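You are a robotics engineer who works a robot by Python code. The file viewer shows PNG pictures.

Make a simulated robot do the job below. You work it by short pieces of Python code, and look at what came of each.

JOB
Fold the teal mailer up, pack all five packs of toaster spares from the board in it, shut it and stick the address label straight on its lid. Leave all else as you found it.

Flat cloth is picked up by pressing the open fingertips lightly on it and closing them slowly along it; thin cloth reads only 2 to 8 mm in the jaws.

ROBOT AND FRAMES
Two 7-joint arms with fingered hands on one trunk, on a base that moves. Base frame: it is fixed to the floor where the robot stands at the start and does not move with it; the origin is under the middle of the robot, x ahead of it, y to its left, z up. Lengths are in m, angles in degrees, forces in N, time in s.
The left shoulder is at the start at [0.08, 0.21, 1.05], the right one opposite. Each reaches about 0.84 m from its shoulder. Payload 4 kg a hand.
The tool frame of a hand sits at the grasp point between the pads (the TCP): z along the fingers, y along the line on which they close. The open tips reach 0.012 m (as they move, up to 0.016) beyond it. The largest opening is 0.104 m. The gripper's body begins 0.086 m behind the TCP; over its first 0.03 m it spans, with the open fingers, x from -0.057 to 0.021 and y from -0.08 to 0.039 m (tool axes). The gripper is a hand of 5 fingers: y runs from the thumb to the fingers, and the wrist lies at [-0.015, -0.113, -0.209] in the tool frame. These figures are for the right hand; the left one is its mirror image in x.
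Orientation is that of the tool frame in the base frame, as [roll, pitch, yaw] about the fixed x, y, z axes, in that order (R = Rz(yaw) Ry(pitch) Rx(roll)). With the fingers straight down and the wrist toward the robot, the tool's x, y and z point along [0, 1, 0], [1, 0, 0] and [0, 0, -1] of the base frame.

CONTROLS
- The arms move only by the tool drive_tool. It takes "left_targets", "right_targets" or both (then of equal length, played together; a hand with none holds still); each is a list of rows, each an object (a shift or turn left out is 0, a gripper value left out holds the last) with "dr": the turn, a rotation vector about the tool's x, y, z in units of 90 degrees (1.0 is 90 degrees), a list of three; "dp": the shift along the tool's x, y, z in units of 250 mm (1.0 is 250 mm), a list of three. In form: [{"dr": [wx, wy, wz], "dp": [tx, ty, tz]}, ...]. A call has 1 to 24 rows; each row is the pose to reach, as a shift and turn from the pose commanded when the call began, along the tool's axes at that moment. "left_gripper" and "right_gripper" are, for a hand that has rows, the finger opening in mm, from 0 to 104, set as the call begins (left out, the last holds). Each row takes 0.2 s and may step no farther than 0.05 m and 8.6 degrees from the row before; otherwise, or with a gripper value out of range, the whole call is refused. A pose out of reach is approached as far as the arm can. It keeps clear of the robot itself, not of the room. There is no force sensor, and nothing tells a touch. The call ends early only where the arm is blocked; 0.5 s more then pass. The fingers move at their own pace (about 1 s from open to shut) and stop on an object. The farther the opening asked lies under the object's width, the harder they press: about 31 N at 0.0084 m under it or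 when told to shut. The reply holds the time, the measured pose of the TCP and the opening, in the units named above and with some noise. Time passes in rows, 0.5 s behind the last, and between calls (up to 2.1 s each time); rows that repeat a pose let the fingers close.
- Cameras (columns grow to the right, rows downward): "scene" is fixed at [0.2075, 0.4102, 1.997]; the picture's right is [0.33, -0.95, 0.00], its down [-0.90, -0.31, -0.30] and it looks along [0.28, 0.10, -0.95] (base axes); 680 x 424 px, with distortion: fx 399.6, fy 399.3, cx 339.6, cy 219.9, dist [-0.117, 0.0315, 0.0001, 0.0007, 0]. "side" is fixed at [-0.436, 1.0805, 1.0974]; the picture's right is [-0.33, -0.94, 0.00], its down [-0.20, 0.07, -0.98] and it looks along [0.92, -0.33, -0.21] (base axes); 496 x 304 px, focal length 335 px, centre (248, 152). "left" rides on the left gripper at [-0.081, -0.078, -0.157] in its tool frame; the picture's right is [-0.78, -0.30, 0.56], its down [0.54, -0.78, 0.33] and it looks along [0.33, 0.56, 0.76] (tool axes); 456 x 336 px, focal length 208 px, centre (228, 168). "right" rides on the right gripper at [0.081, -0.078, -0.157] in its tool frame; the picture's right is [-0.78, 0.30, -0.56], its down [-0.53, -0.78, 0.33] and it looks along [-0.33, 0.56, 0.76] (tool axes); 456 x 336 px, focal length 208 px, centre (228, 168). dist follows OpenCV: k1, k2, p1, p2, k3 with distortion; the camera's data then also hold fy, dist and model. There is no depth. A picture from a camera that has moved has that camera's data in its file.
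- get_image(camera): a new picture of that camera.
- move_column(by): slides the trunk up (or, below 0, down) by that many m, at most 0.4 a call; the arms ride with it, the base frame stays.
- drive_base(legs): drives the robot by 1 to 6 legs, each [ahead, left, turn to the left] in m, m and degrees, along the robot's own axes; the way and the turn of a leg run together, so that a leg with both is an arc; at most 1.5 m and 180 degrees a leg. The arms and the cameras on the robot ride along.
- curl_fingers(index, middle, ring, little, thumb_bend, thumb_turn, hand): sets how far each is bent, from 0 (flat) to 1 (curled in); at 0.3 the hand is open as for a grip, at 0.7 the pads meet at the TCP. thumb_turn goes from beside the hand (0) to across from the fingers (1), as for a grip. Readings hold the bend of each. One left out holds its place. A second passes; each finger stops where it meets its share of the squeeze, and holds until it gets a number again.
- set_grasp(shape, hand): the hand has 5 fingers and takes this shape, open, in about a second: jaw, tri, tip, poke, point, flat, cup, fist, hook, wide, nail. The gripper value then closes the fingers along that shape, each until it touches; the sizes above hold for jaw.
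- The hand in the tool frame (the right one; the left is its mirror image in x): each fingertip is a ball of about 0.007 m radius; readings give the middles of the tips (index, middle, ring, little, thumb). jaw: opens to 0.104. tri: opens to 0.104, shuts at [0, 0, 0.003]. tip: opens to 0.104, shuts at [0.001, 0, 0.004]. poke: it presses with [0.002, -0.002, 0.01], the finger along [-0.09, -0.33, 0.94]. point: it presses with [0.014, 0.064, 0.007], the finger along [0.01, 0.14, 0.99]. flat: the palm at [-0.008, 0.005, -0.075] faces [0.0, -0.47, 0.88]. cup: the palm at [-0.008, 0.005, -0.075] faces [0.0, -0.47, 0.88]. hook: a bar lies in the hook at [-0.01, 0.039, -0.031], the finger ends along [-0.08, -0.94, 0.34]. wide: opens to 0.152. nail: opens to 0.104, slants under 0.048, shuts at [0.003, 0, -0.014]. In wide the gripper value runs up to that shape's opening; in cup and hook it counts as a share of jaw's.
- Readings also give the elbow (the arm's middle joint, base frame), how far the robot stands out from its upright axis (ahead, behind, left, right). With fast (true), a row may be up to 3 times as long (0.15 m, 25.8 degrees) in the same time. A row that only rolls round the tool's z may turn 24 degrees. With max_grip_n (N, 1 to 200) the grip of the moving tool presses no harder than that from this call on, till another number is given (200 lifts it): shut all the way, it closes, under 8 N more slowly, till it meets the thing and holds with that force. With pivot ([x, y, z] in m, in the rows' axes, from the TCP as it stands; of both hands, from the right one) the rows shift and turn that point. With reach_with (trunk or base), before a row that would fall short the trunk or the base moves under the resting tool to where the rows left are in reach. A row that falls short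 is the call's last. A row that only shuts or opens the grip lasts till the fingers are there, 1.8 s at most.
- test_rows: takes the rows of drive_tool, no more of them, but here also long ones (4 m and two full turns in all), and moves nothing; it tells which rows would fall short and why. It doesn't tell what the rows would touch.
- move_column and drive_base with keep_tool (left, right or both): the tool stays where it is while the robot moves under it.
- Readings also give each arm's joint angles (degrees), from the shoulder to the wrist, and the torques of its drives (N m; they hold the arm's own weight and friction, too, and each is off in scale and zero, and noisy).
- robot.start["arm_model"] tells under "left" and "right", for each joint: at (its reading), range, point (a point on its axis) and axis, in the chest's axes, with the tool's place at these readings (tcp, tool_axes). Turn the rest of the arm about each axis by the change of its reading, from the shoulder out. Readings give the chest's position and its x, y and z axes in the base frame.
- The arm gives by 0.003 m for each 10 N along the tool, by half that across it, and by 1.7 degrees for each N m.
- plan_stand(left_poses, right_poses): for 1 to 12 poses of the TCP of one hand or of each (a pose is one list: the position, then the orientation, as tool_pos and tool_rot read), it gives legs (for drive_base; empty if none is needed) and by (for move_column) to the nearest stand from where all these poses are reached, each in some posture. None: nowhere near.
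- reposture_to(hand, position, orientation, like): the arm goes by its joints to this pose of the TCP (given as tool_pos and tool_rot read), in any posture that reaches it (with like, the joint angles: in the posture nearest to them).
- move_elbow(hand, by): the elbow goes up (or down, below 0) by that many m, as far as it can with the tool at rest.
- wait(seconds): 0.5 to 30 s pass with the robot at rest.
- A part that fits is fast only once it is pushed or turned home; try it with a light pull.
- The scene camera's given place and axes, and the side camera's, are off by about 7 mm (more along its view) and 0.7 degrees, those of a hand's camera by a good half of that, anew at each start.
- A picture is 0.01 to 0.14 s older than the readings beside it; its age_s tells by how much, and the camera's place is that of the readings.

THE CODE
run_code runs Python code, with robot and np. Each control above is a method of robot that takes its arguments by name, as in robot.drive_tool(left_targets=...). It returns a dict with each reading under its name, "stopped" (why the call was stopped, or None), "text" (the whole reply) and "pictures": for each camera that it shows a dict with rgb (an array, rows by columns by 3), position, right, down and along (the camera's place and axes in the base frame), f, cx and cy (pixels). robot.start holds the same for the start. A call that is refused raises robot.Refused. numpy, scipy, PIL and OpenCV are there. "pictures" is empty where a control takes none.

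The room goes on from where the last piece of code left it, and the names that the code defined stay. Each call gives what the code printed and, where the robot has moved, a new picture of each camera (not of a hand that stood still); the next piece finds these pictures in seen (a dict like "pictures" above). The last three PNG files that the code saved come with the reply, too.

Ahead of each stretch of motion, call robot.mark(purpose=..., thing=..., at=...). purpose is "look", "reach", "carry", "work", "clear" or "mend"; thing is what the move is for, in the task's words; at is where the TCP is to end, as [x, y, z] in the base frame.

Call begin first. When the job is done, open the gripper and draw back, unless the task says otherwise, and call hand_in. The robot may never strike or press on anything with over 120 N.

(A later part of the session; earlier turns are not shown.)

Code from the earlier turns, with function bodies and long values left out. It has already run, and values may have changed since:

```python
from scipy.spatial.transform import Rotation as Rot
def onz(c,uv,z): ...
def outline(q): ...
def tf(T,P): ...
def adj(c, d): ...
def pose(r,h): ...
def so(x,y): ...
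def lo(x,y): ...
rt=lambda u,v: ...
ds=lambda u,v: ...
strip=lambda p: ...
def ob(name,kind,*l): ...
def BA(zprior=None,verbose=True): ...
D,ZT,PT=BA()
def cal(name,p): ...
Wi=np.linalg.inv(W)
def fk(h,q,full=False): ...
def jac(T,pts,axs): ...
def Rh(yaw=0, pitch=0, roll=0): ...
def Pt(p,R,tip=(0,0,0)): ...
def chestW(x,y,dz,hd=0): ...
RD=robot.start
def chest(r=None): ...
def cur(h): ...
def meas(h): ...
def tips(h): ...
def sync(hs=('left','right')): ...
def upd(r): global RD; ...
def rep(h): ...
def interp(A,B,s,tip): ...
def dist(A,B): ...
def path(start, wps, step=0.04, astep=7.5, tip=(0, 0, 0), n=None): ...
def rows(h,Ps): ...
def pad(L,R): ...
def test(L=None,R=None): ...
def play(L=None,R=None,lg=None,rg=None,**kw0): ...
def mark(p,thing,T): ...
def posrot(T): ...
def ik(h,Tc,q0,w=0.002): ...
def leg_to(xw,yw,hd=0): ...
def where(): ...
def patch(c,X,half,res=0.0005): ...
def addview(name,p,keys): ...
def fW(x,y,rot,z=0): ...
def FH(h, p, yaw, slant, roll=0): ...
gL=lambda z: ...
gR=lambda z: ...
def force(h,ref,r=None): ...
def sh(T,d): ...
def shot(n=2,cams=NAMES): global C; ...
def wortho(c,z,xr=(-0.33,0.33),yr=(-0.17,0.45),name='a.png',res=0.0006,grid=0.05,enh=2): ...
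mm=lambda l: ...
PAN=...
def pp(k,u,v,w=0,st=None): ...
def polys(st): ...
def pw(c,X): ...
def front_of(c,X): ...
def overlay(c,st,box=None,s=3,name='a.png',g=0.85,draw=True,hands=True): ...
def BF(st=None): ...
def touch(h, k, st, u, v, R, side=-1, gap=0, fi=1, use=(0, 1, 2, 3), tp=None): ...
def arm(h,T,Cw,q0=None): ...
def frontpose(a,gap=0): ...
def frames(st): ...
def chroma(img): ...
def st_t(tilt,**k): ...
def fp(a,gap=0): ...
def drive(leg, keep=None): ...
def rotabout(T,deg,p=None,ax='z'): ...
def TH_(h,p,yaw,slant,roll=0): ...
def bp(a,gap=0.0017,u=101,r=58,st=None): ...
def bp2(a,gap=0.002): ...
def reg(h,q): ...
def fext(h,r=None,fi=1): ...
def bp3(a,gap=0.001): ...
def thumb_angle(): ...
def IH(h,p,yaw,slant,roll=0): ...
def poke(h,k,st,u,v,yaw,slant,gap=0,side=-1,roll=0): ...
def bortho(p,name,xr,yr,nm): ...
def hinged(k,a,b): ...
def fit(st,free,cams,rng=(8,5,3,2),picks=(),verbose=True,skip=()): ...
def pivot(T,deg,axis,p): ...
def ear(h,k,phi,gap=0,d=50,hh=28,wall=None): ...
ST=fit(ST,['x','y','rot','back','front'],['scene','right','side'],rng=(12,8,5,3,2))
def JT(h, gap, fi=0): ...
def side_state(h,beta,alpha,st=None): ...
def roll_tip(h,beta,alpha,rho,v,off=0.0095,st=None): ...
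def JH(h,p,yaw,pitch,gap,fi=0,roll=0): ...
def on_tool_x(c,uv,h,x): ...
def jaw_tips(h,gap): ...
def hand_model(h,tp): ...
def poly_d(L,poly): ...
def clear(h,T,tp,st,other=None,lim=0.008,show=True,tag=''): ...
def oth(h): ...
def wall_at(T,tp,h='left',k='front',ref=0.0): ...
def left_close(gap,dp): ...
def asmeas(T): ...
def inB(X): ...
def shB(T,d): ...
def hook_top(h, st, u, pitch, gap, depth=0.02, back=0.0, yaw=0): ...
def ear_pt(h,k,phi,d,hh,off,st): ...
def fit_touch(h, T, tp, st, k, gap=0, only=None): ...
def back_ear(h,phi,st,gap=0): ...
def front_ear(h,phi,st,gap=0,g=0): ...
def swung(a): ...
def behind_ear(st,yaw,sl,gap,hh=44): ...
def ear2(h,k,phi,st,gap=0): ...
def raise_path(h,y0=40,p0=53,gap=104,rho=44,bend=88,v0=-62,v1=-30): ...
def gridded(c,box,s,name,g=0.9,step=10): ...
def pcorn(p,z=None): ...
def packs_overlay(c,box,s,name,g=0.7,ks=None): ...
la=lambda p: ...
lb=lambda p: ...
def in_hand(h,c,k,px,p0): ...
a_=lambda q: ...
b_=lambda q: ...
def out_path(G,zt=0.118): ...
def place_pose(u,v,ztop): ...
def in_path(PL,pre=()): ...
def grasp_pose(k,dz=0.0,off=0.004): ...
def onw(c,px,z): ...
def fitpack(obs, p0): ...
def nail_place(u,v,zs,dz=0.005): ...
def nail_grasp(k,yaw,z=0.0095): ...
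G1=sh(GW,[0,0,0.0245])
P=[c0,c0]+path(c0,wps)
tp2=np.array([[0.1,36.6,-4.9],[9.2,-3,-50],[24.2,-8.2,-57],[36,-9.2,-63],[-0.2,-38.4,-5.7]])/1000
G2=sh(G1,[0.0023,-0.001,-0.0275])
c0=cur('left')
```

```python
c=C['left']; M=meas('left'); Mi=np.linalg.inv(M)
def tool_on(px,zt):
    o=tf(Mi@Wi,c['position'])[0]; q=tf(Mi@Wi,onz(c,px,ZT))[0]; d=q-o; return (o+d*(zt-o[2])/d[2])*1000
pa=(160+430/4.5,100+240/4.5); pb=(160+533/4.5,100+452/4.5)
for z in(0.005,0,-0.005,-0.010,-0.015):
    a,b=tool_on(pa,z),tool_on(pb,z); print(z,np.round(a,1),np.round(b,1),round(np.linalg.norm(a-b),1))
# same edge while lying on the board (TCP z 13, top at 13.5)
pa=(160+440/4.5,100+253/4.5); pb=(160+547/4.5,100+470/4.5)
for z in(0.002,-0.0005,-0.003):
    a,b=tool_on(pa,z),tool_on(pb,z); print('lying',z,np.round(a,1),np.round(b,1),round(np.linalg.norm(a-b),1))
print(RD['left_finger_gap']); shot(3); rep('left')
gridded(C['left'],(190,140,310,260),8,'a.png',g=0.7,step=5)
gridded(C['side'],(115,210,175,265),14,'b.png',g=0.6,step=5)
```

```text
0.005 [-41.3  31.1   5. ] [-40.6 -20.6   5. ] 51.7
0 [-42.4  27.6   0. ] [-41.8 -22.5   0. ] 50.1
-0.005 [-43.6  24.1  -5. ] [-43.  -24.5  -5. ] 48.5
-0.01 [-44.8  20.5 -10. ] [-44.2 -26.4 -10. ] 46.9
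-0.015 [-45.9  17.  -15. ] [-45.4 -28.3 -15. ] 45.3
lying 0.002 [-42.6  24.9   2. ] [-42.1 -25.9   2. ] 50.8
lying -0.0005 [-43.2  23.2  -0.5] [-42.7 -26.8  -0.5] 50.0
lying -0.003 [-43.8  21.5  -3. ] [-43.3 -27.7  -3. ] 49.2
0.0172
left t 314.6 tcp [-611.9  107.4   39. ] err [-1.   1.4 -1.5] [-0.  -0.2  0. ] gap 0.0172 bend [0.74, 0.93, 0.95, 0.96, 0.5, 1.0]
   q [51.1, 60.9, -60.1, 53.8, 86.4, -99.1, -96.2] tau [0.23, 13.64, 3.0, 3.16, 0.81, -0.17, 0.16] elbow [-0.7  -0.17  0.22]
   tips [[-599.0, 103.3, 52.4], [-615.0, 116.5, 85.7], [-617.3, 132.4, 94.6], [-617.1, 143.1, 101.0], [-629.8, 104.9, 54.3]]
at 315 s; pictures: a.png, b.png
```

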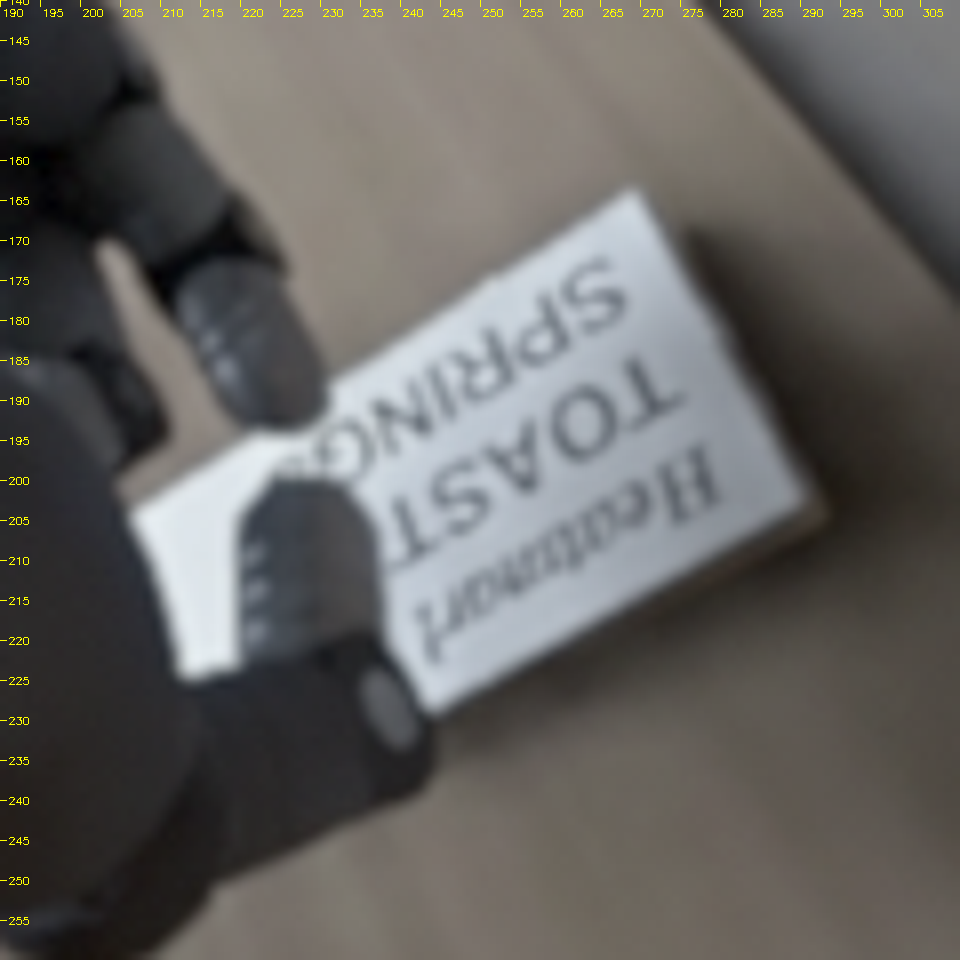

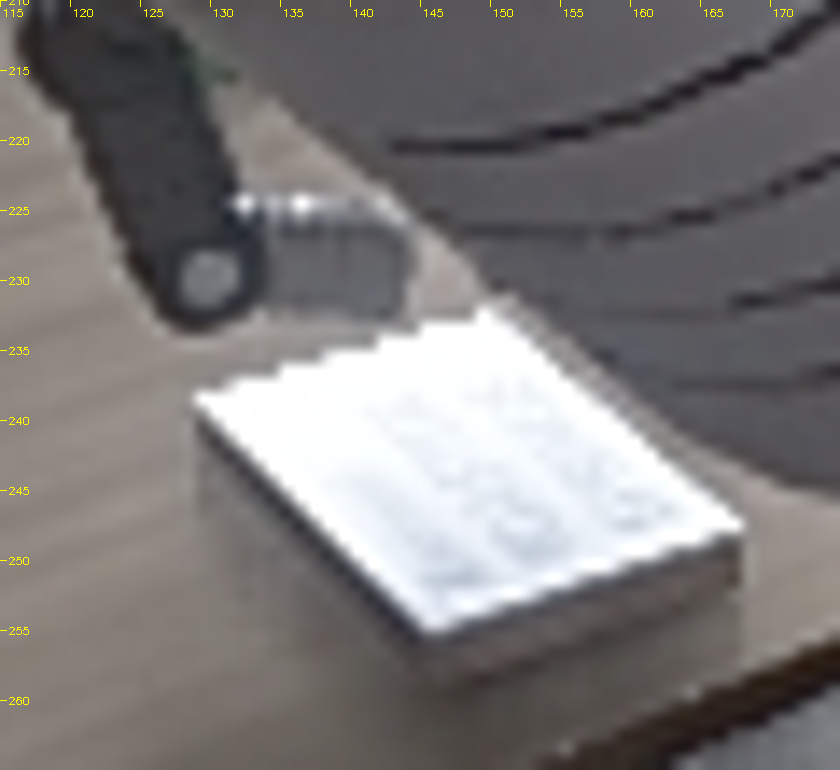

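```python
for z in(0.0147,0.016):
    a=onw(C['left'],(269.3,163.4),z); b=onw(C['left'],(290.3,202.3),z); c_=onw(C['left'],(205.7,203.7),z)
    print(np.round(np.array([a,b,c_])*1000,1),'centre',np.round((b+c_)/2*1000,1),'w',np.linalg.norm(a-b),'l',np.linalg.norm(a-c_),'yaw',np.degrees(np.arctan2(-(c_-a)[0],(c_-a)[1])))
b=onw(C['left'],(290.3,202.3),0.015)
for t in(0.006,0.008,0.01): print(t,pw(C['left'],b-[0,0,t]))
X=np.array([onw(C['side'],p,0.0147) for p in[(128.7,238.2),(150,232),(168.2,247.3),(145.3,255.5)]]); print(np.round(X*1000,1),X.mean(0))
print(np.round(cur('left')[:3,3]*1000,1))
```

```text
[[-589.5   61.3   14.7]
 [-634.6   63.9   14.7]
 [-583.5  146.8   14.7]] centre [-609.   105.3   14.7] w 0.04513532575144636 l 0.08571966486446235 yaw -4.072317228078485
[[-590.3   61.1   16. ]
 [-635.1   63.7   16. ]
 [-584.3  146.    16. ]] centre [-609.7  104.8   16. ] w 0.04480953782869429 l 0.08510093815560929 yaw -4.0723172280786075
0.006 [[292.5056 203.7308]]
0.008 [[293.2095 204.1878]]
0.01 [[293.9022 204.6374]]
[[-632.7  154.4   14.7]
 [-586.8  151.7   14.7]
 [-591.2   65.3   14.7]
 [-638.5   66.    14.7]] [-0.6123  0.1093  0.0147]
[-610.9  106.    40.5]
at 315 s; pictures: none, as the robot has not moved
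```

```python
c0=cur('left'); G2=c0.copy(); G2[:3,3]=[-0.6089,0.1055,0.0098]
mark('mend','white pack of toaster spares (springs)',G2)
play(L=[sh(c0,[0.001,0,-0.001]),sh(c0,[0.002,0,-0.004])]+path(sh(c0,[0.002,0,-0.004]),[(sh(G2,[0,0,0.009]),0.009),(G2,0.0045)]),lg=60); rep('left'); print(fext('left'))
play(L=[G2],lg=0,max_grip_n=6); rep('left'); print(fext('left'))
shot(2)
overlay(C['left'],ST,(140,80,360,300),4,'a.png',draw=False)
overlay(C['side'],ST,(90,200,190,280),9,'c.png',draw=False)
```

```text
left t 316.6 tcp [-607.5  107.    12.4] err [1.4 1.5 2.6] [ 0.3 -0.   0. ] gap 0.0587 bend [0.51, 0.93, 0.95, 0.96, 0.38, 1.0]
   q [50.4, 58.7, -60.6, 51.5, 84.6, -96.7, -99.0] tau [0.19, 9.82, 1.21, 1.97, 0.17, 0.07, 0.11] elbow [-0.7  -0.18  0.21]
   tips [[-570.1, 104.2, 18.8], [-610.4, 115.9, 59.2], [-612.8, 131.7, 68.1], [-612.5, 142.4, 74.6], [-645.2, 109.4, 18.9]]
[ 0.7 -0.1  6.1]
left t 317.2 tcp [-608.5  107.     8.5] err [ 0.4  1.5 -1.3] [-0.  -0.2  0. ] gap 0.0426 bend [0.63, 0.93, 0.95, 0.96, 0.4, 1.0]
   q [50.4, 58.4, -60.7, 51.2, 84.6, -96.6, -99.3] tau [0.75, 13.38, 3.33, 3.34, 0.95, -0.34, 0.15] elbow [-0.7  -0.17  0.2 ]
   tips [[-581.2, 103.9, 22.2], [-611.6, 116.1, 55.2], [-613.9, 132.0, 64.1], [-613.7, 142.7, 70.5], [-638.8, 108.1, 23.5]]
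[ 1.9  0.9 -3.4]
at 317 s; pictures: scene, left, side, a.png, c.png
```

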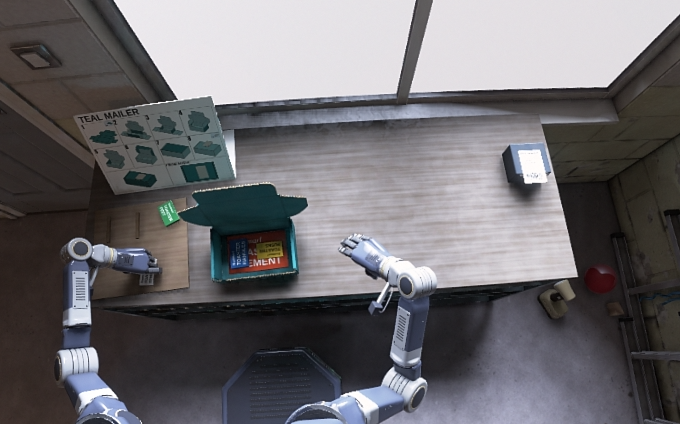

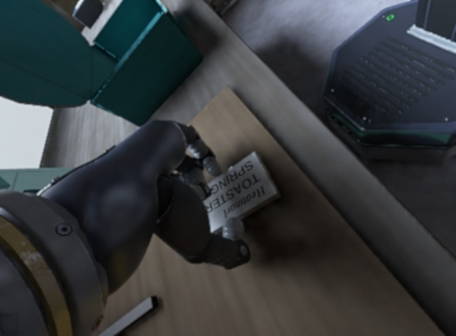

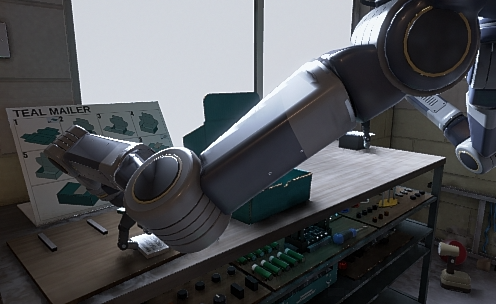

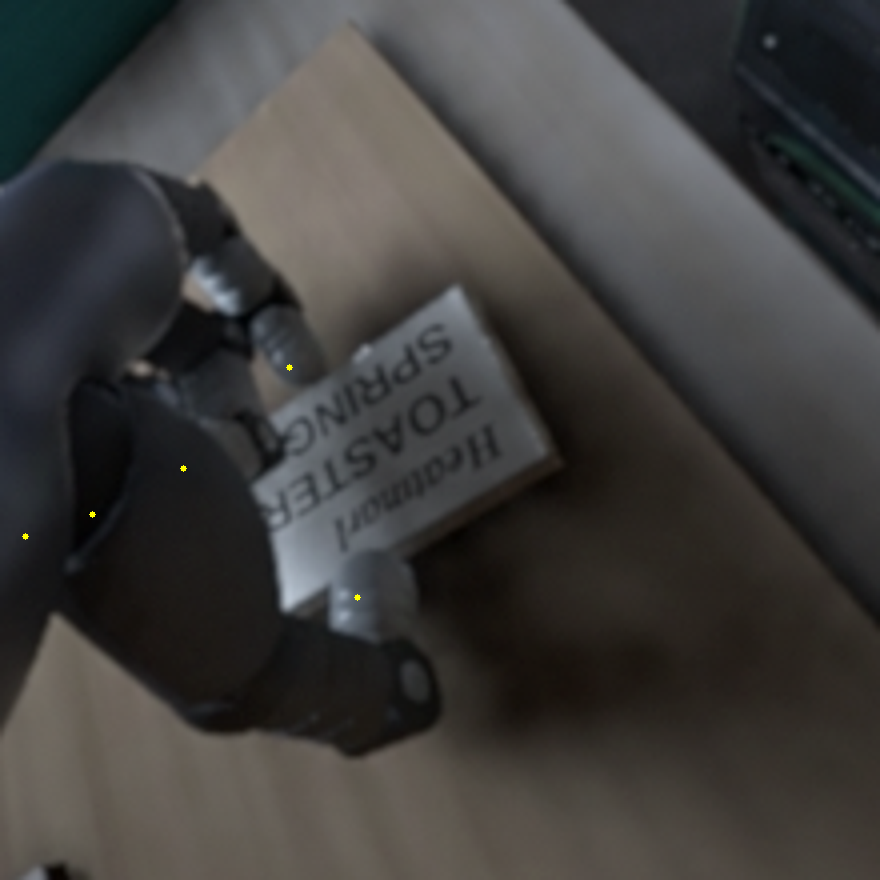

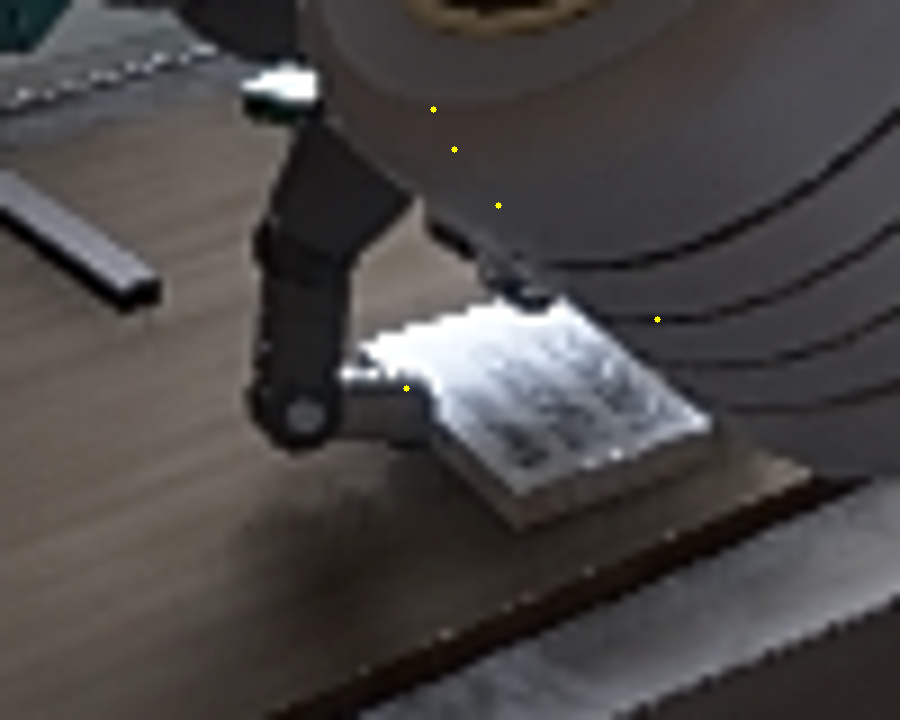

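```python
c0=cur('left')
mark('carry','white pack of toaster spares (springs)',sh(c0,[0,0,0.028]))
play(L=[sh(c0,[0,0,z]) for z in (0.004,0.012,0.020,0.028)]); rep('left'); print(fext('left'))
print(np.round(tf(np.linalg.inv(meas('left')),tips('left'))*1000,1))
shot(2)
overlay(C['left'],ST,(140,80,360,300),4,'a.png',draw=False)
overlay(C['side'],ST,(90,190,190,280),9,'c.png',draw=False)
```

```text
left t 318.6 tcp [-607.6  105.7   36.7] err [ 1.3  0.2 -1.1] [-0.  -0.2  0. ] gap 0.0406 bend [0.65, 0.99, 1.0, 1.0, 0.43, 1.0]
   q [51.4, 60.7, -60.8, 54.4, 86.7, -98.7, -95.9] tau [0.03, 13.82, 3.32, 2.69, 0.89, -0.2, 0.13] elbow [-0.7  -0.17  0.21]
   tips [[-580.2, 101.8, 50.3], [-610.6, 114.7, 92.5], [-613.1, 130.6, 100.3], [-612.3, 142.4, 105.9], [-636.1, 106.4, 51.7]]
[ 1.6 -0.2 -2.9]
[[ -2.2  27.7 -13.5]
 [  8.8  -3.3 -55.8]
 [ 24.5  -6.8 -63.6]
 [ 36.3  -6.7 -69.2]
 [ -1.1 -28.4 -15.1]]
at 319 s; pictures: scene, left, side, a.png, c.png
```

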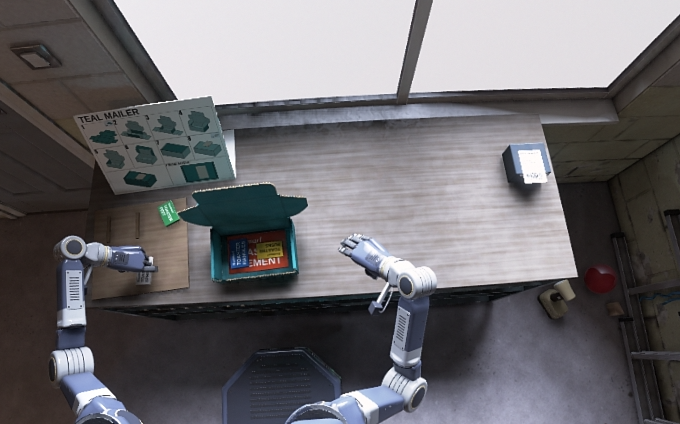

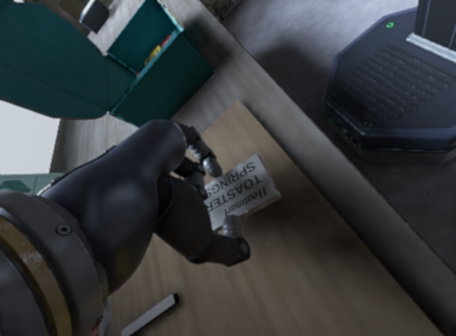

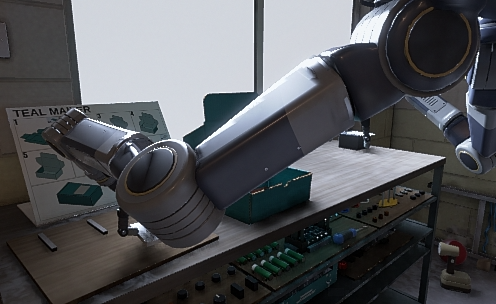

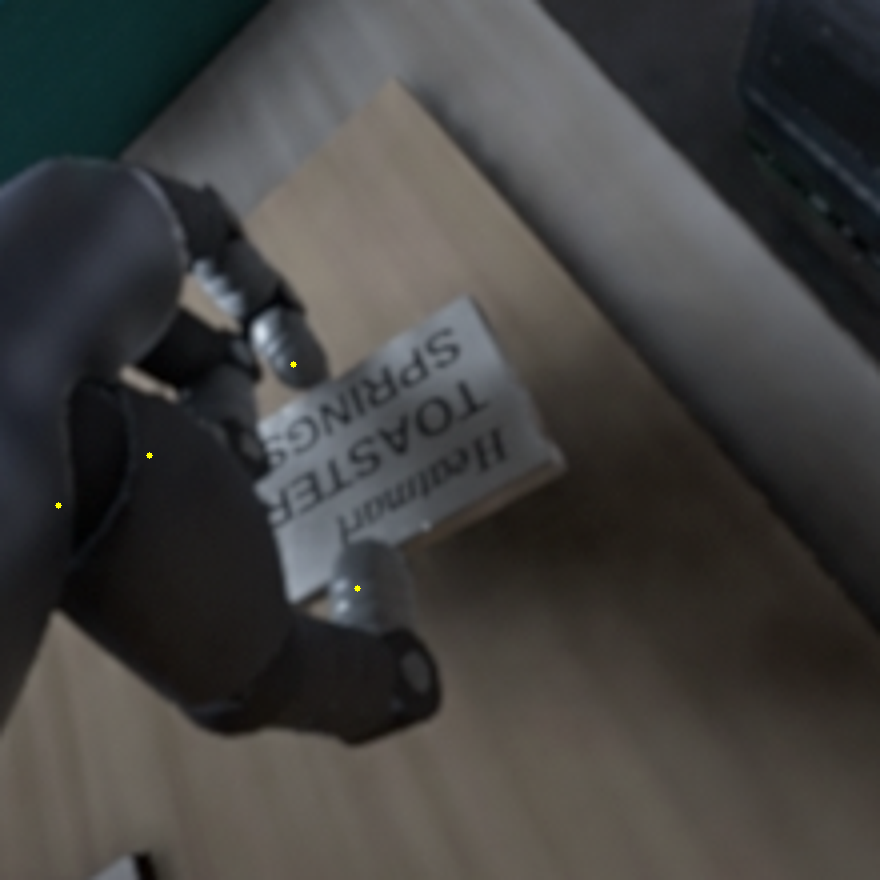

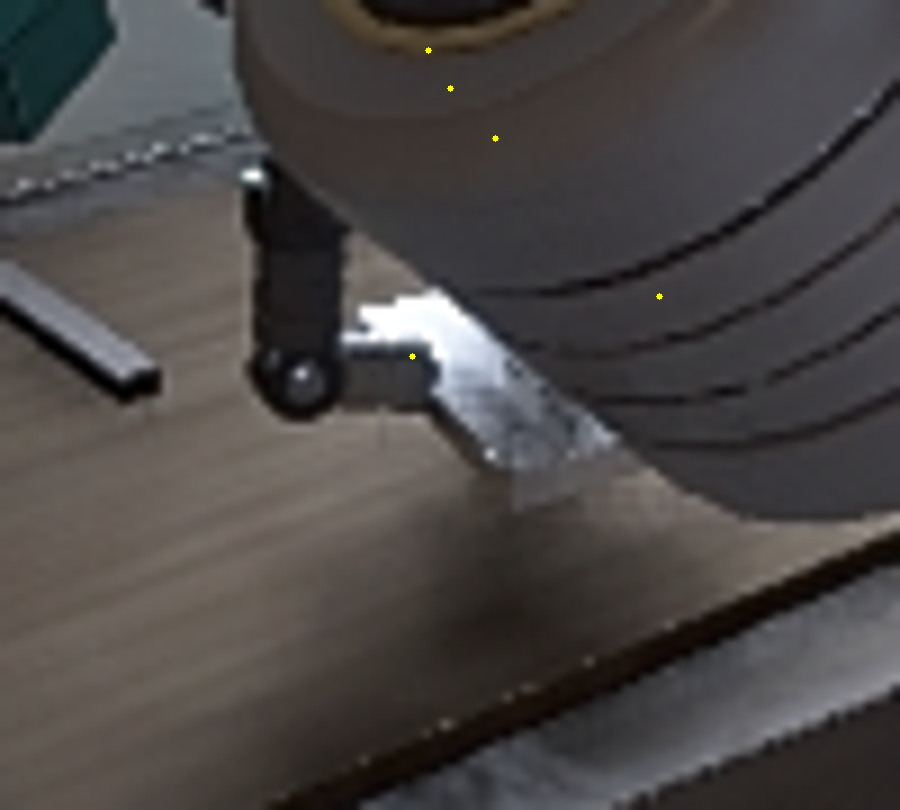

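```python
gridded(C['scene'],(215,225,300,285),10,'a.png',g=0.8,step=5)
PL=nail_place(42,0,0.0185,0.004); PL[:3,:3]=Rh(-86)
c0=cur('left')
wps=[(sh(c0,[0.008,0,0.02]),0.016),(sh(c0,[0.06,0.003,0.058]),0.03),(Pt((-0.45,0.113,0.122),Rh(-90)),0.04),(Pt((-0.235,0.143,0.112),Rh(-86)),0.04),(sh(PL,[0,0,0.045]),0.025),(sh(PL,[0,0,0.01]),0.018),(PL,0.007)]
P=path(c0,wps)
tp=tf(np.linalg.inv(meas('left')),tips('left'))
for i,T in enumerate(P):
    clear('left',T,tp,ST,oth('left'),0.02,True,f'{i} {np.round(T[:3,3]*1000)}')
clear('left',PL,tp2,ST,None,0.02,True,'open')
print(arm('left',PL,chestW(-0.279,-0.399,0.083,0.5),np.array(RD['left_joint angles'])))
test(L=P)
```

```text
0 [-603.  106.   52.] 
1 [-586.  106.   69.] 
2 [-562.  108.   86.] 
3 [-531.  109.  100.] 
4 [-493.  111.  111.] 
5 [-455.  113.  121.] 
6 [-416.  118.  120.] 
7 [-377.  123.  119.] 
8 [-338.  129.  117.] 
9 [-299.  134.  115.] 
10 [-260.  139.  113.] 
11 [-232.  144.  104.] 
12 [-224.  148.   81.] 
13 [-219.  150.   60.] sR:16(i1) iR:16(i1)
14 [-219.  150.   42.] efR:15(i1) oR:16(i1) sR:10(i1) iR:10(i1)
15 [-219.  150.   29.] efR:14(i1) ebR:19(i1) oR:16(i1) sR:15(i1) iR:10(i1)
16 [-219.  150.   22.] efR:14(i1) ebR:19(i1) oR:16(i1) sR:20(i1) iR:10(i1)
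open base:17(t3) efR:14(i1) ebR:17(i1) oR:16(i1) sR:19(i1) iR:10(i1) table:18(t3)
left [  5.  61. -63.  51.  81. -66. -54.] 0.0 elbow [-0.53 -0.07  0.22] wrist [-0.33  0.16  0.23]
[  5.2961  60.7416 -63.388   51.2542  80.5134 -66.0276 -53.8907]
every row is in reach
left fingertips at the last pose, as now bent (base frame): [[0.416, 0.701, 0.796], [0.412, 0.733, 0.838], [0.424, 0.744, 0.845], [0.434, 0.749, 0.851], [0.392, 0.751, 0.797]]
at 319 s; pictures: scene, side, a.png
```

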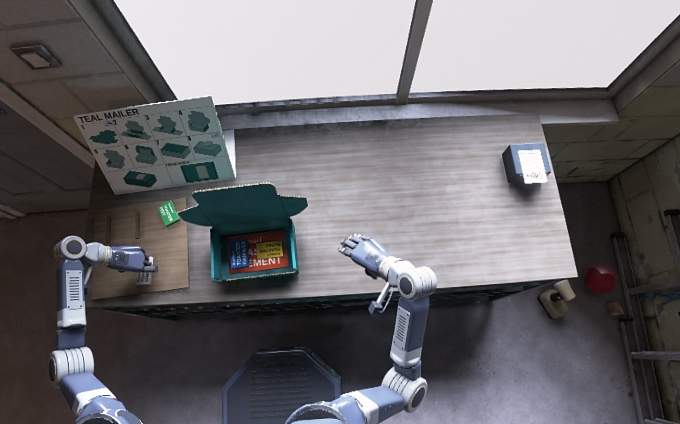

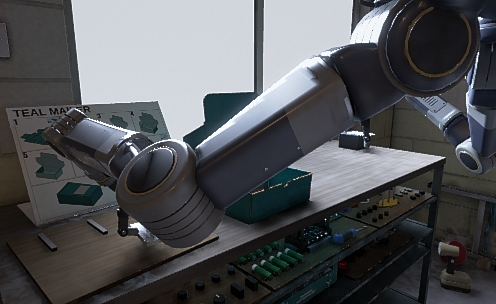

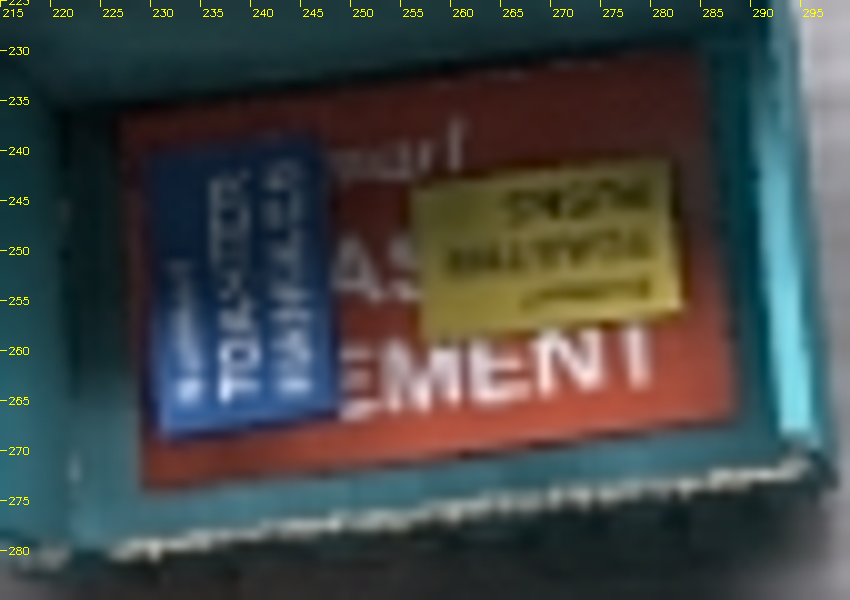

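```python
P=[sh(T,[-0.002*min(1,i/10),0,0]) for i,T in enumerate(P)]; PL=P[-1]
mark('carry','white pack of toaster spares (springs)',PL)
play(L=P); rep('left'); print(fext('left'))
shot(2)
overlay(C['left'],ST,None,2,'b.png',draw=False)
packs_overlay(C['scene'],(140,185,200,240),12,'c.png',ks=['green'])
packs_overlay(C['side'],(105,190,170,230),12,'a.png',ks=['green'])
```

```text
left t 322.9 tcp [-220.5  152.3   22.5] err [0.6 2.6 0. ] [-0.2 -0.   0. ] gap 0.0406 bend [0.65, 1.0, 1.0, 1.0, 0.43, 1.0]
   q [5.9, 60.3, -62.4, 52.8, 79.2, -66.9, -52.9] tau [0.65, 14.02, 3.69, 3.76, 0.62, 0.33, 0.11] elbow [-0.53 -0.07  0.22]
   tips [[-192.7, 152.1, 36.0], [-222.6, 160.8, 81.6], [-227.9, 178.0, 87.3], [-228.2, 188.9, 93.5], [-247.9, 149.1, 37.1]]
[ 2.4  1.  -3.1]
at 323 s; pictures: scene, left, side, b.png, c.png, a.png
```

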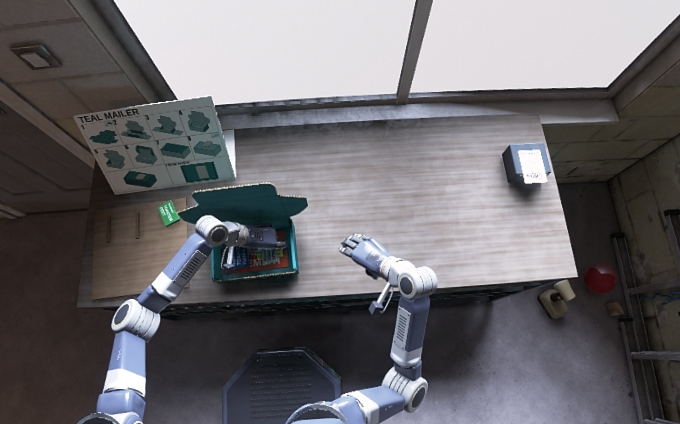

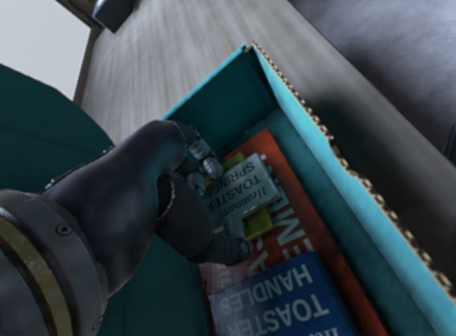

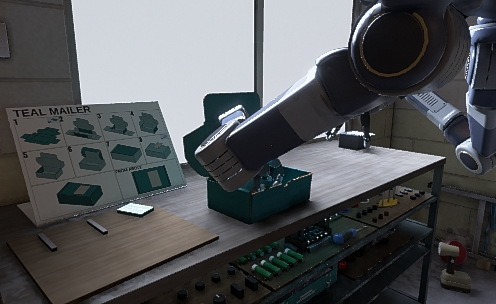

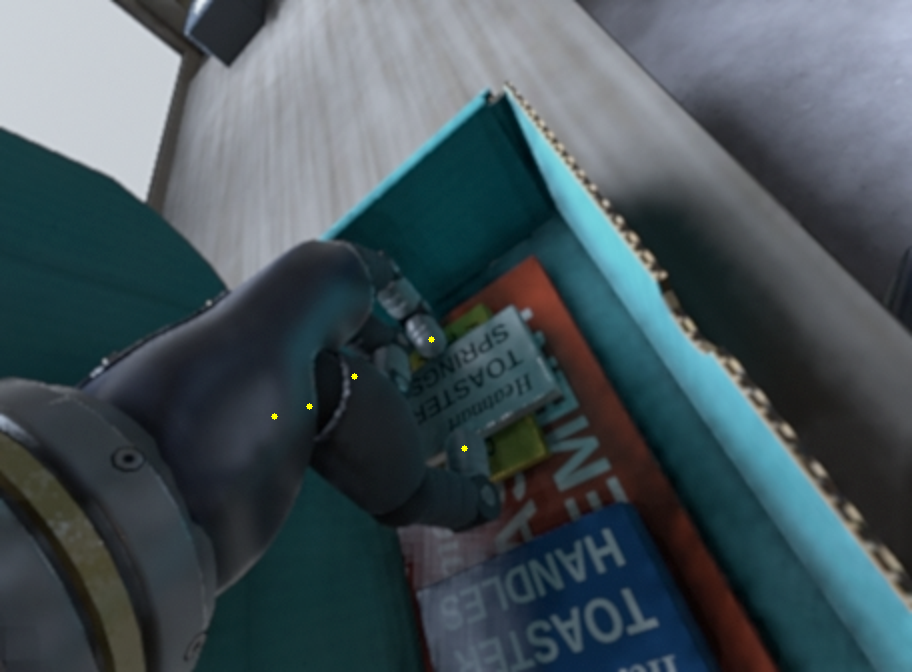

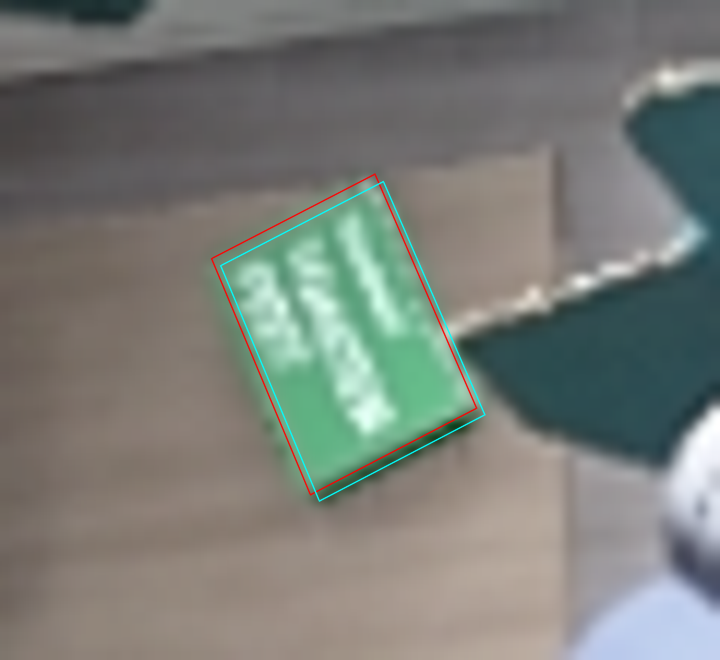

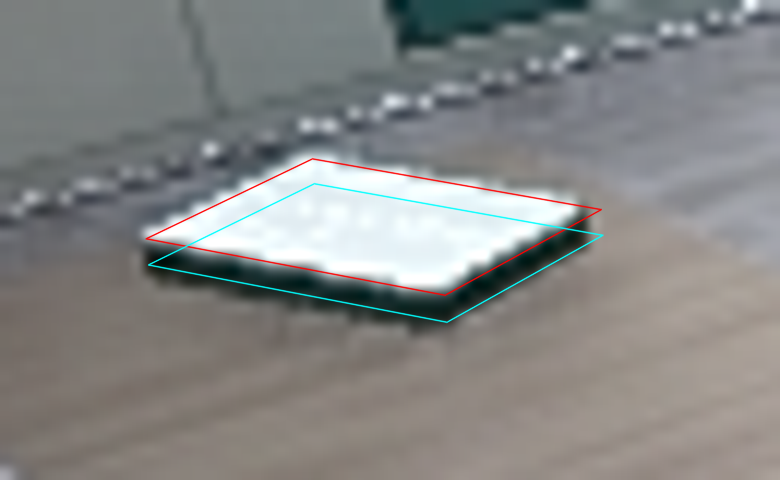

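```python
print(RD['stands out'], RD['trunk travel left (down, up)']); where()
q0=np.array(RD['left_joint angles']); GG=nail_grasp('green',-64.6)
for y in(-0.365,-0.355,-0.345): arm('left',GG,chestW(-0.279,y,0.083,0.5),q0)
print(np.round(PAN['wR'][2]*1000,1)); print(np.round(PAN['tuck'][2]*1000,1)); print(np.round(PAN['lid'][2]*1000,1)); print(PAN['wR'][:2],PAN['tuck'][:2],PAN['lid'][:2])
print(np.round(Rh(0,0,55),2),np.round(Rh(0,0,-55),2))
qr=np.array(RD['right_joint angles'])
for y in(-0.355,-0.40,-0.44):
    print('base',y)
    for h,sg,q in(('right',1,qr),('left',-1,np.array([40,50,-60,90,40,-60,0.]))):
        for (u,v,z) in((170,100,175),(115,-30,115)):
            R=Rot.from_euler('z',ST['rot'],degrees=True).as_matrix()@Rh(0,0,55*sg)
            T=Pt(tf(BF(),[sg*u/1000,v/1000,z/1000])[0],R,(0,0.059,0.003))
            q=arm(h,T,chestW(-0.279,y,0.083,0.5),q)
```

```text
[0.614, 0.27, 0.33, 0.498] [-0.506, 0.334]
robot in W [-0.2789 -0.3994  0.    ] hd 0.53 chest z 1.1293
left [ 19.  74. -52.   4.  89. -73. -91.] 0.0004 elbow [-0.6  -0.03  0.28] wrist [-0.66  0.26  0.22]
left [ 24.  70. -55.  15.  89. -73. -85.] 0.0001 elbow [-0.62 -0.03  0.26] wrist [-0.66  0.26  0.22]
left [ 27.  68. -57.  23.  89. -73. -82.] 0.0 elbow [-0.63 -0.03  0.25] wrist [-0.66  0.26  0.22]
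[[112. 156.]
 [135. 163.]
 [155. 178.]
 [172. 199.]
 [183. 222.]
 [183. 274.]
 [112. 297.]]
[[-109.  305.]
 [ 109.  305.]
 [ 109.  358.]
 [ 104.  371.]
 [  91.  377.]
 [ -91.  377.]
 [-104.  371.]
 [-109.  358.]]
[[-112.   154.5]
 [ 112.   154.5]
 [ 112.   305. ]
 [-112.   305. ]]
('lid', ((112, 0), (1, 0))) ('lid', ((0, 305), (0, 1))) ('back', ((0, 154.5), (0, 1)))
[[-0.57  0.   -0.82]
 [ 0.    1.    0.  ]
 [ 0.82  0.   -0.57]] [[-0.57  0.    0.82]
 [ 0.    1.    0.  ]
 [-0.82  0.   -0.57]]
base -0.355
right [ 59.  50. -58.  84.  89. -65.  18.] 0.0 elbow [ 0.13 -0.18  0.17] wrist [0.1  0.1  0.28]
right [ 67.   8. -44. 111.  64. -87.   9.] 0.0 elbow [-0.04 -0.28  0.07] wrist [ 0.05 -0.03  0.22]
left [ 61.  40. -59.  98.  72. -63.  32.] 0.0 elbow [-0.66 -0.21  0.14] wrist [-0.61  0.05  0.28]
left [ 56.  -7. -38. 121.  49. -81.  12.] 0.0 elbow [-0.45 -0.32  0.08] wrist [-0.54 -0.07  0.22]
base -0.4
right [ 52.  55. -56.  72.  92. -63.  14.] 0.0 elbow [ 0.13 -0.18  0.19] wrist [0.1  0.1  0.28]
right [ 67.  20. -53. 102.  69. -76.  13.] 0.0 elbow [ 0.02 -0.3   0.09] wrist [ 0.05 -0.03  0.22]
left [ 55.  48. -59.  88.  77. -57.  31.] 0.0 elbow [-0.67 -0.22  0.16] wrist [-0.61  0.05  0.28]
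left [ 59.   5. -49. 113.  51. -73.  20.] 0.0 elbow [-0.51 -0.33  0.07] wrist [-0.54 -0.07  0.22]
base -0.44
right [ 45.  60. -54.  61.  95. -62.   9.] 0.0 elbow [ 0.12 -0.19  0.21] wrist [0.1  0.1  0.28]
right [ 63.  30. -58.  94.  74. -68.  15.] 0.0 elbow [ 0.06 -0.31  0.11] wrist [ 0.05 -0.03  0.22]
left [ 49.  53. -58.  78.  81. -54.  28.] 0.0 elbow [-0.68 -0.22  0.19] wrist [-0.61  0.05  0.28]
left [ 58.  16. -55. 106.  55. -65.  26.] 0.0 elbow [-0.56 -0.34  0.08] wrist [-0.54 -0.07  0.22]
at 323 s; pictures: none, as the robot has not moved
```

```python
c0=cur('left')
GG=sh(nail_grasp('green',-64.6),[0,-0.0015,0]); H=sh(GG,[0,-0.051,0.045])
wps=[(sh(c0,[0,0,0.025]),0.015),(Pt((-0.226,0.145,0.108),Rh(-86)),0.035),(Pt((-0.33,0.122,0.122),Rh(-84)),0.048),(Pt((-0.46,0.115,0.120),Rh(-78)),0.048),(Pt((-0.545,0.165,0.10),Rh(-70)),0.04),(H,0.035)]
P=[c0,c0]+path(c0,wps)
for i,T in enumerate(P+[sh(H,[0,0.025,0]),sh(H,[0,0.051,0])]):
    clear('left',T,tp2,ST,oth('left'),0.035,True,f'{i} {np.round(T[:3,3]*1000)}')
test(L=P)
```

```text
0 [-221.  150.   22.] base:17(t3) back:30(l1) lid:28(l1) tuck:30(wrist) efR:16(i1) ebR:19(i1) oR:18(i1) sR:20(i1) iR:12(i1) table:18(t3)
1 [-221.  150.   22.] base:17(t3) back:30(l1) lid:28(l1) tuck:30(wrist) efR:16(i1) ebR:19(i1) oR:18(i1) sR:20(i1) iR:12(i1) table:18(t3)
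2 [-221.  150.   37.] base:31(t3) back:33(l1) lid:29(l1) tuck:30(wrist) efR:16(i1) ebR:20(i1) oR:18(i1) sR:13(i1) iR:12(i1) table:33(t3)
3 [-222.  149.   57.] lid:31(l1) tuck:33(wrist) efR:23(i2) ebR:26(i2) oR:21(i1) sR:16(i2) iR:16(i2)
4 [-225.  146.   90.] sR:31(i2) iR:31(i2)
5 [-247.  140.  111.] 
6 [-292.  130.  117.] 
7 [-337.  122.  122.] 
8 [-383.  119.  121.] 
9 [-430.  117.  120.] 
10 [-471.  122.  117.] 
11 [-504.  141.  110.] 
12 [-537.  160.  102.] 
13 [-547.  187.   88.] 
14 [-549.  216.   71.] 
15 [-552.  245.   54.] 
16 [-552.  270.   54.] 
17 [-552.  296.   54.] 
every row is in reach
left fingertips at the last pose, as now bent (base frame): [[0.381, 1.051, 0.827], [0.367, 1.078, 0.872], [0.375, 1.092, 0.878], [0.383, 1.101, 0.884], [0.34, 1.087, 0.828]]
at 323 s; pictures: scene, side
```

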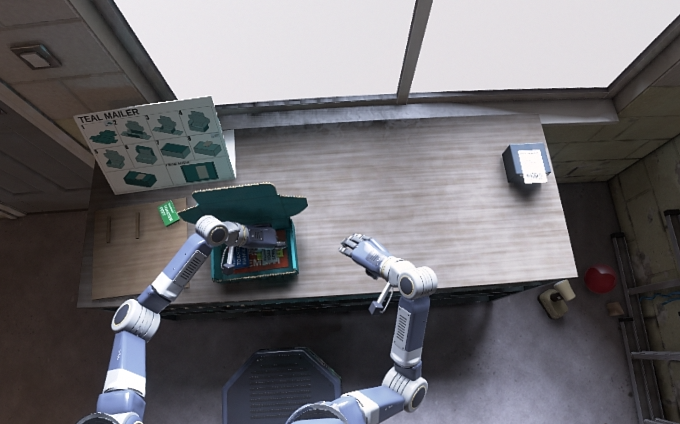

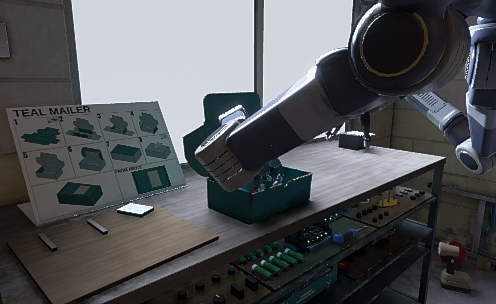

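```python
mark('reach','green pack of toaster spares (feet)',sh(H,[0,0.051,0]))
play(L=P,lg=60); rep('left')
drive(leg_to(-0.279,-0.348,0.5)); where(); rep('left'); print(np.round(cur('left')[:3,3]*1000,1))
shot(3)
packs_overlay(C['left'],(140,80,360,300),4,'a.png',ks=['green'])
overlay(C['scene'],ST,(90,150,360,320),3,'b.png',draw=False)
```

```text
left t 327.6 tcp [-552.2  246.1   53.9] err [-0.3  0.6 -0.6] [ 0.1 -0.   0.2] gap 0.0605 bend [0.5, 0.93, 0.95, 0.96, 0.38, 1.0]
   q [30.9, 68.6, -52.2, 32.8, 82.8, -78.2, -73.9] tau [0.6, 16.21, 2.22, 3.53, 0.75, 0.22, 0.15] elbow [-0.65 -0.09  0.25]
   tips [[-518.9, 262.4, 58.9], [-559.2, 253.4, 100.3], [-569.3, 265.4, 108.5], [-575.4, 275.1, 116.2], [-586.8, 229.8, 59.5]]
robot in W [-0.2794 -0.3456  0.    ] hd 0.63 chest z 1.1296
robot in W [-0.2794 -0.3456  0.    ] hd 0.63 chest z 1.1296
left t 329.2 tcp [-551.6  298.1   54.2] err [-0.3  0.6 -0.6] [ 0.1 -0.   0.2] gap 0.0605 bend [0.5, 0.93, 0.95, 0.96, 0.38, 1.0]
   q [30.8, 68.6, -52.2, 32.8, 82.8, -78.2, -73.9] tau [0.62, 15.96, 2.32, 3.78, 0.78, 0.09, 0.19] elbow [-0.65 -0.04  0.25]
   tips [[-518.3, 314.4, 59.2], [-558.5, 305.4, 100.6], [-568.6, 317.4, 108.8], [-574.7, 327.1, 116.5], [-586.2, 281.8, 59.8]]
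[-551.3  297.4   54.8]
at 329 s; pictures: scene, right, left, side, a.png, b.png
```

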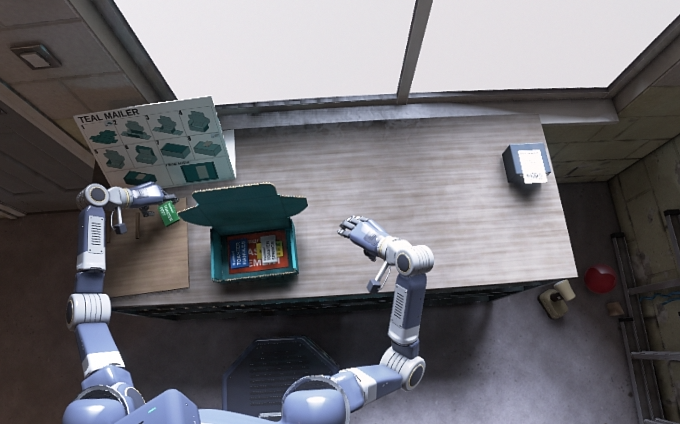

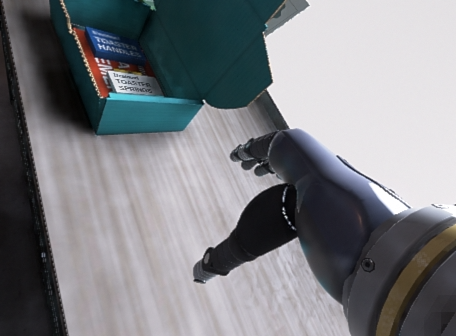

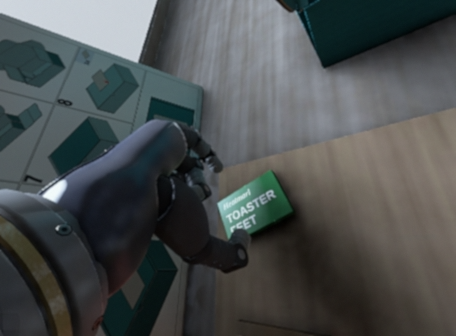

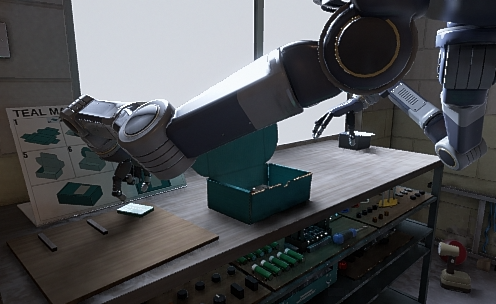

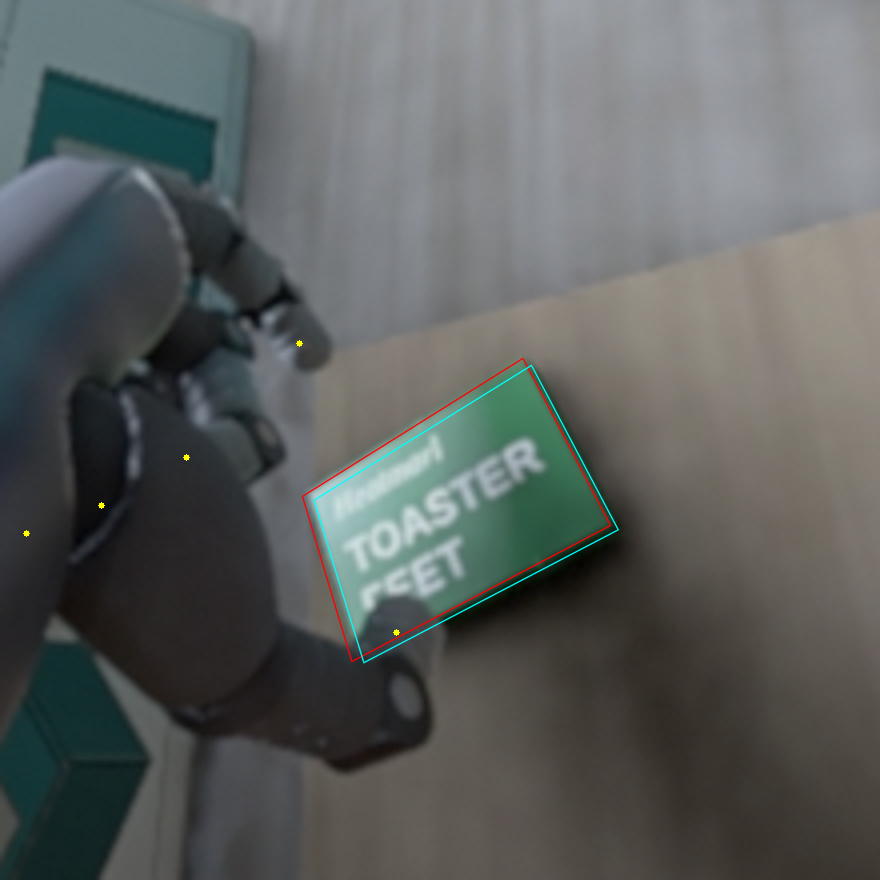

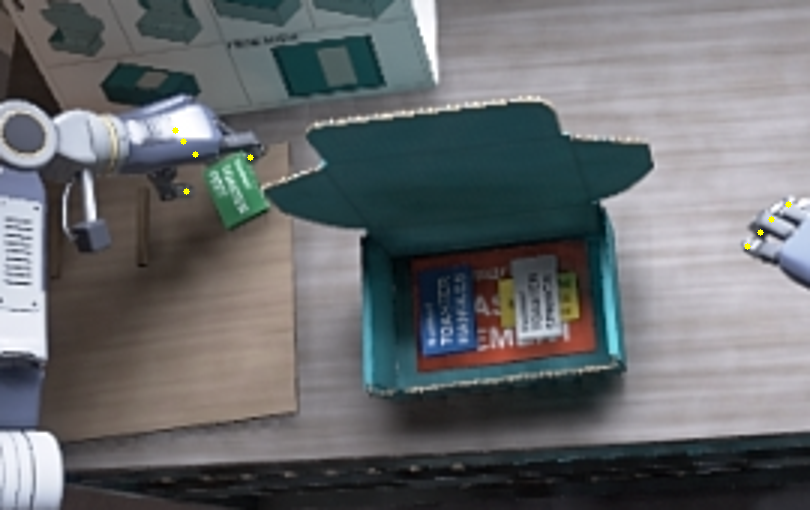

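```python
c0=cur('left'); G2=c0.copy(); G2[:3,3]=[-0.5521,0.2965,0.0096]
mark('reach','green pack of toaster spares (feet)',G2)
play(L=path(c0,[(sh(G2,[0,0,0.009]),0.012),(G2,0.0045)])); rep('left'); print(fext('left'))
play(L=[G2],lg=0,max_grip_n=6); rep('left'); print(fext('left'))
g=RD['left_finger_gap']
if 0.040<g<0.0485:
    mark('carry','green pack of toaster spares (feet)',sh(G2,[0,0,0.028]))
    play(L=[sh(G2,[0,0,z]) for z in (0.004,0.012,0.020,0.028)]); rep('left')
shot(2)
overlay(C['left'],ST,(140,80,360,300),4,'a.png',draw=False)
overlay(C['side'],ST,(90,160,190,240),9,'c.png',draw=False)
```

```text
left t 330.6 tcp [-553.   296.7   13.7] err [-0.9  0.2  4.1] [ 0.3 -0.1  0.1] gap 0.0602 bend [0.5, 0.93, 0.95, 0.96, 0.38, 1.0]
   q [28.4, 66.3, -51.0, 26.6, 82.3, -74.8, -79.6] tau [-0.5, 13.36, 0.76, 2.03, 0.26, 0.42, 0.06] elbow [-0.64 -0.04  0.24]
   tips [[-519.7, 313.0, 18.7], [-560.0, 304.0, 60.1], [-570.1, 316.0, 68.4], [-576.2, 325.7, 76.0], [-587.6, 280.5, 19.3]]
[ 0.6 -2.   4. ]
left t 332.6 tcp [-552.5  296.9    8. ] err [-0.4  0.4 -1.6] [0.1 0.  0.2] gap 0.0458 bend [0.61, 1.0, 1.0, 1.0, 0.41, 1.0]
   q [28.6, 65.8, -51.2, 27.1, 82.2, -74.6, -79.4] tau [0.34, 16.59, 2.18, 3.58, 0.86, 0.04, 0.14] elbow [-0.64 -0.04  0.24]
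   tips [[-525.0, 308.8, 20.9], [-559.1, 304.3, 65.8], [-568.6, 316.3, 72.2], [-574.2, 326.4, 77.4], [-577.9, 283.3, 23.1]]
[ 1.5  1.  -3.7]
left t 333.8 tcp [-551.6  296.    36.8] err [ 0.5 -0.5 -0.8] [ 0.  -0.1  0.1] gap 0.0458 bend [0.61, 1.0, 1.0, 1.0, 0.41, 1.0]
   q [30.3, 66.9, -50.9, 31.9, 81.3, -77.1, -75.5] tau [0.58, 16.91, 2.47, 3.71, 0.81, 0.02, 0.18] elbow [-0.64 -0.04  0.24]
   tips [[-524.1, 307.9, 49.8], [-557.2, 303.5, 94.6], [-566.9, 316.0, 102.1], [-572.8, 326.8, 106.3], [-577.0, 282.6, 51.9]]
at 334 s; pictures: scene, left, side, a.png, c.png
```

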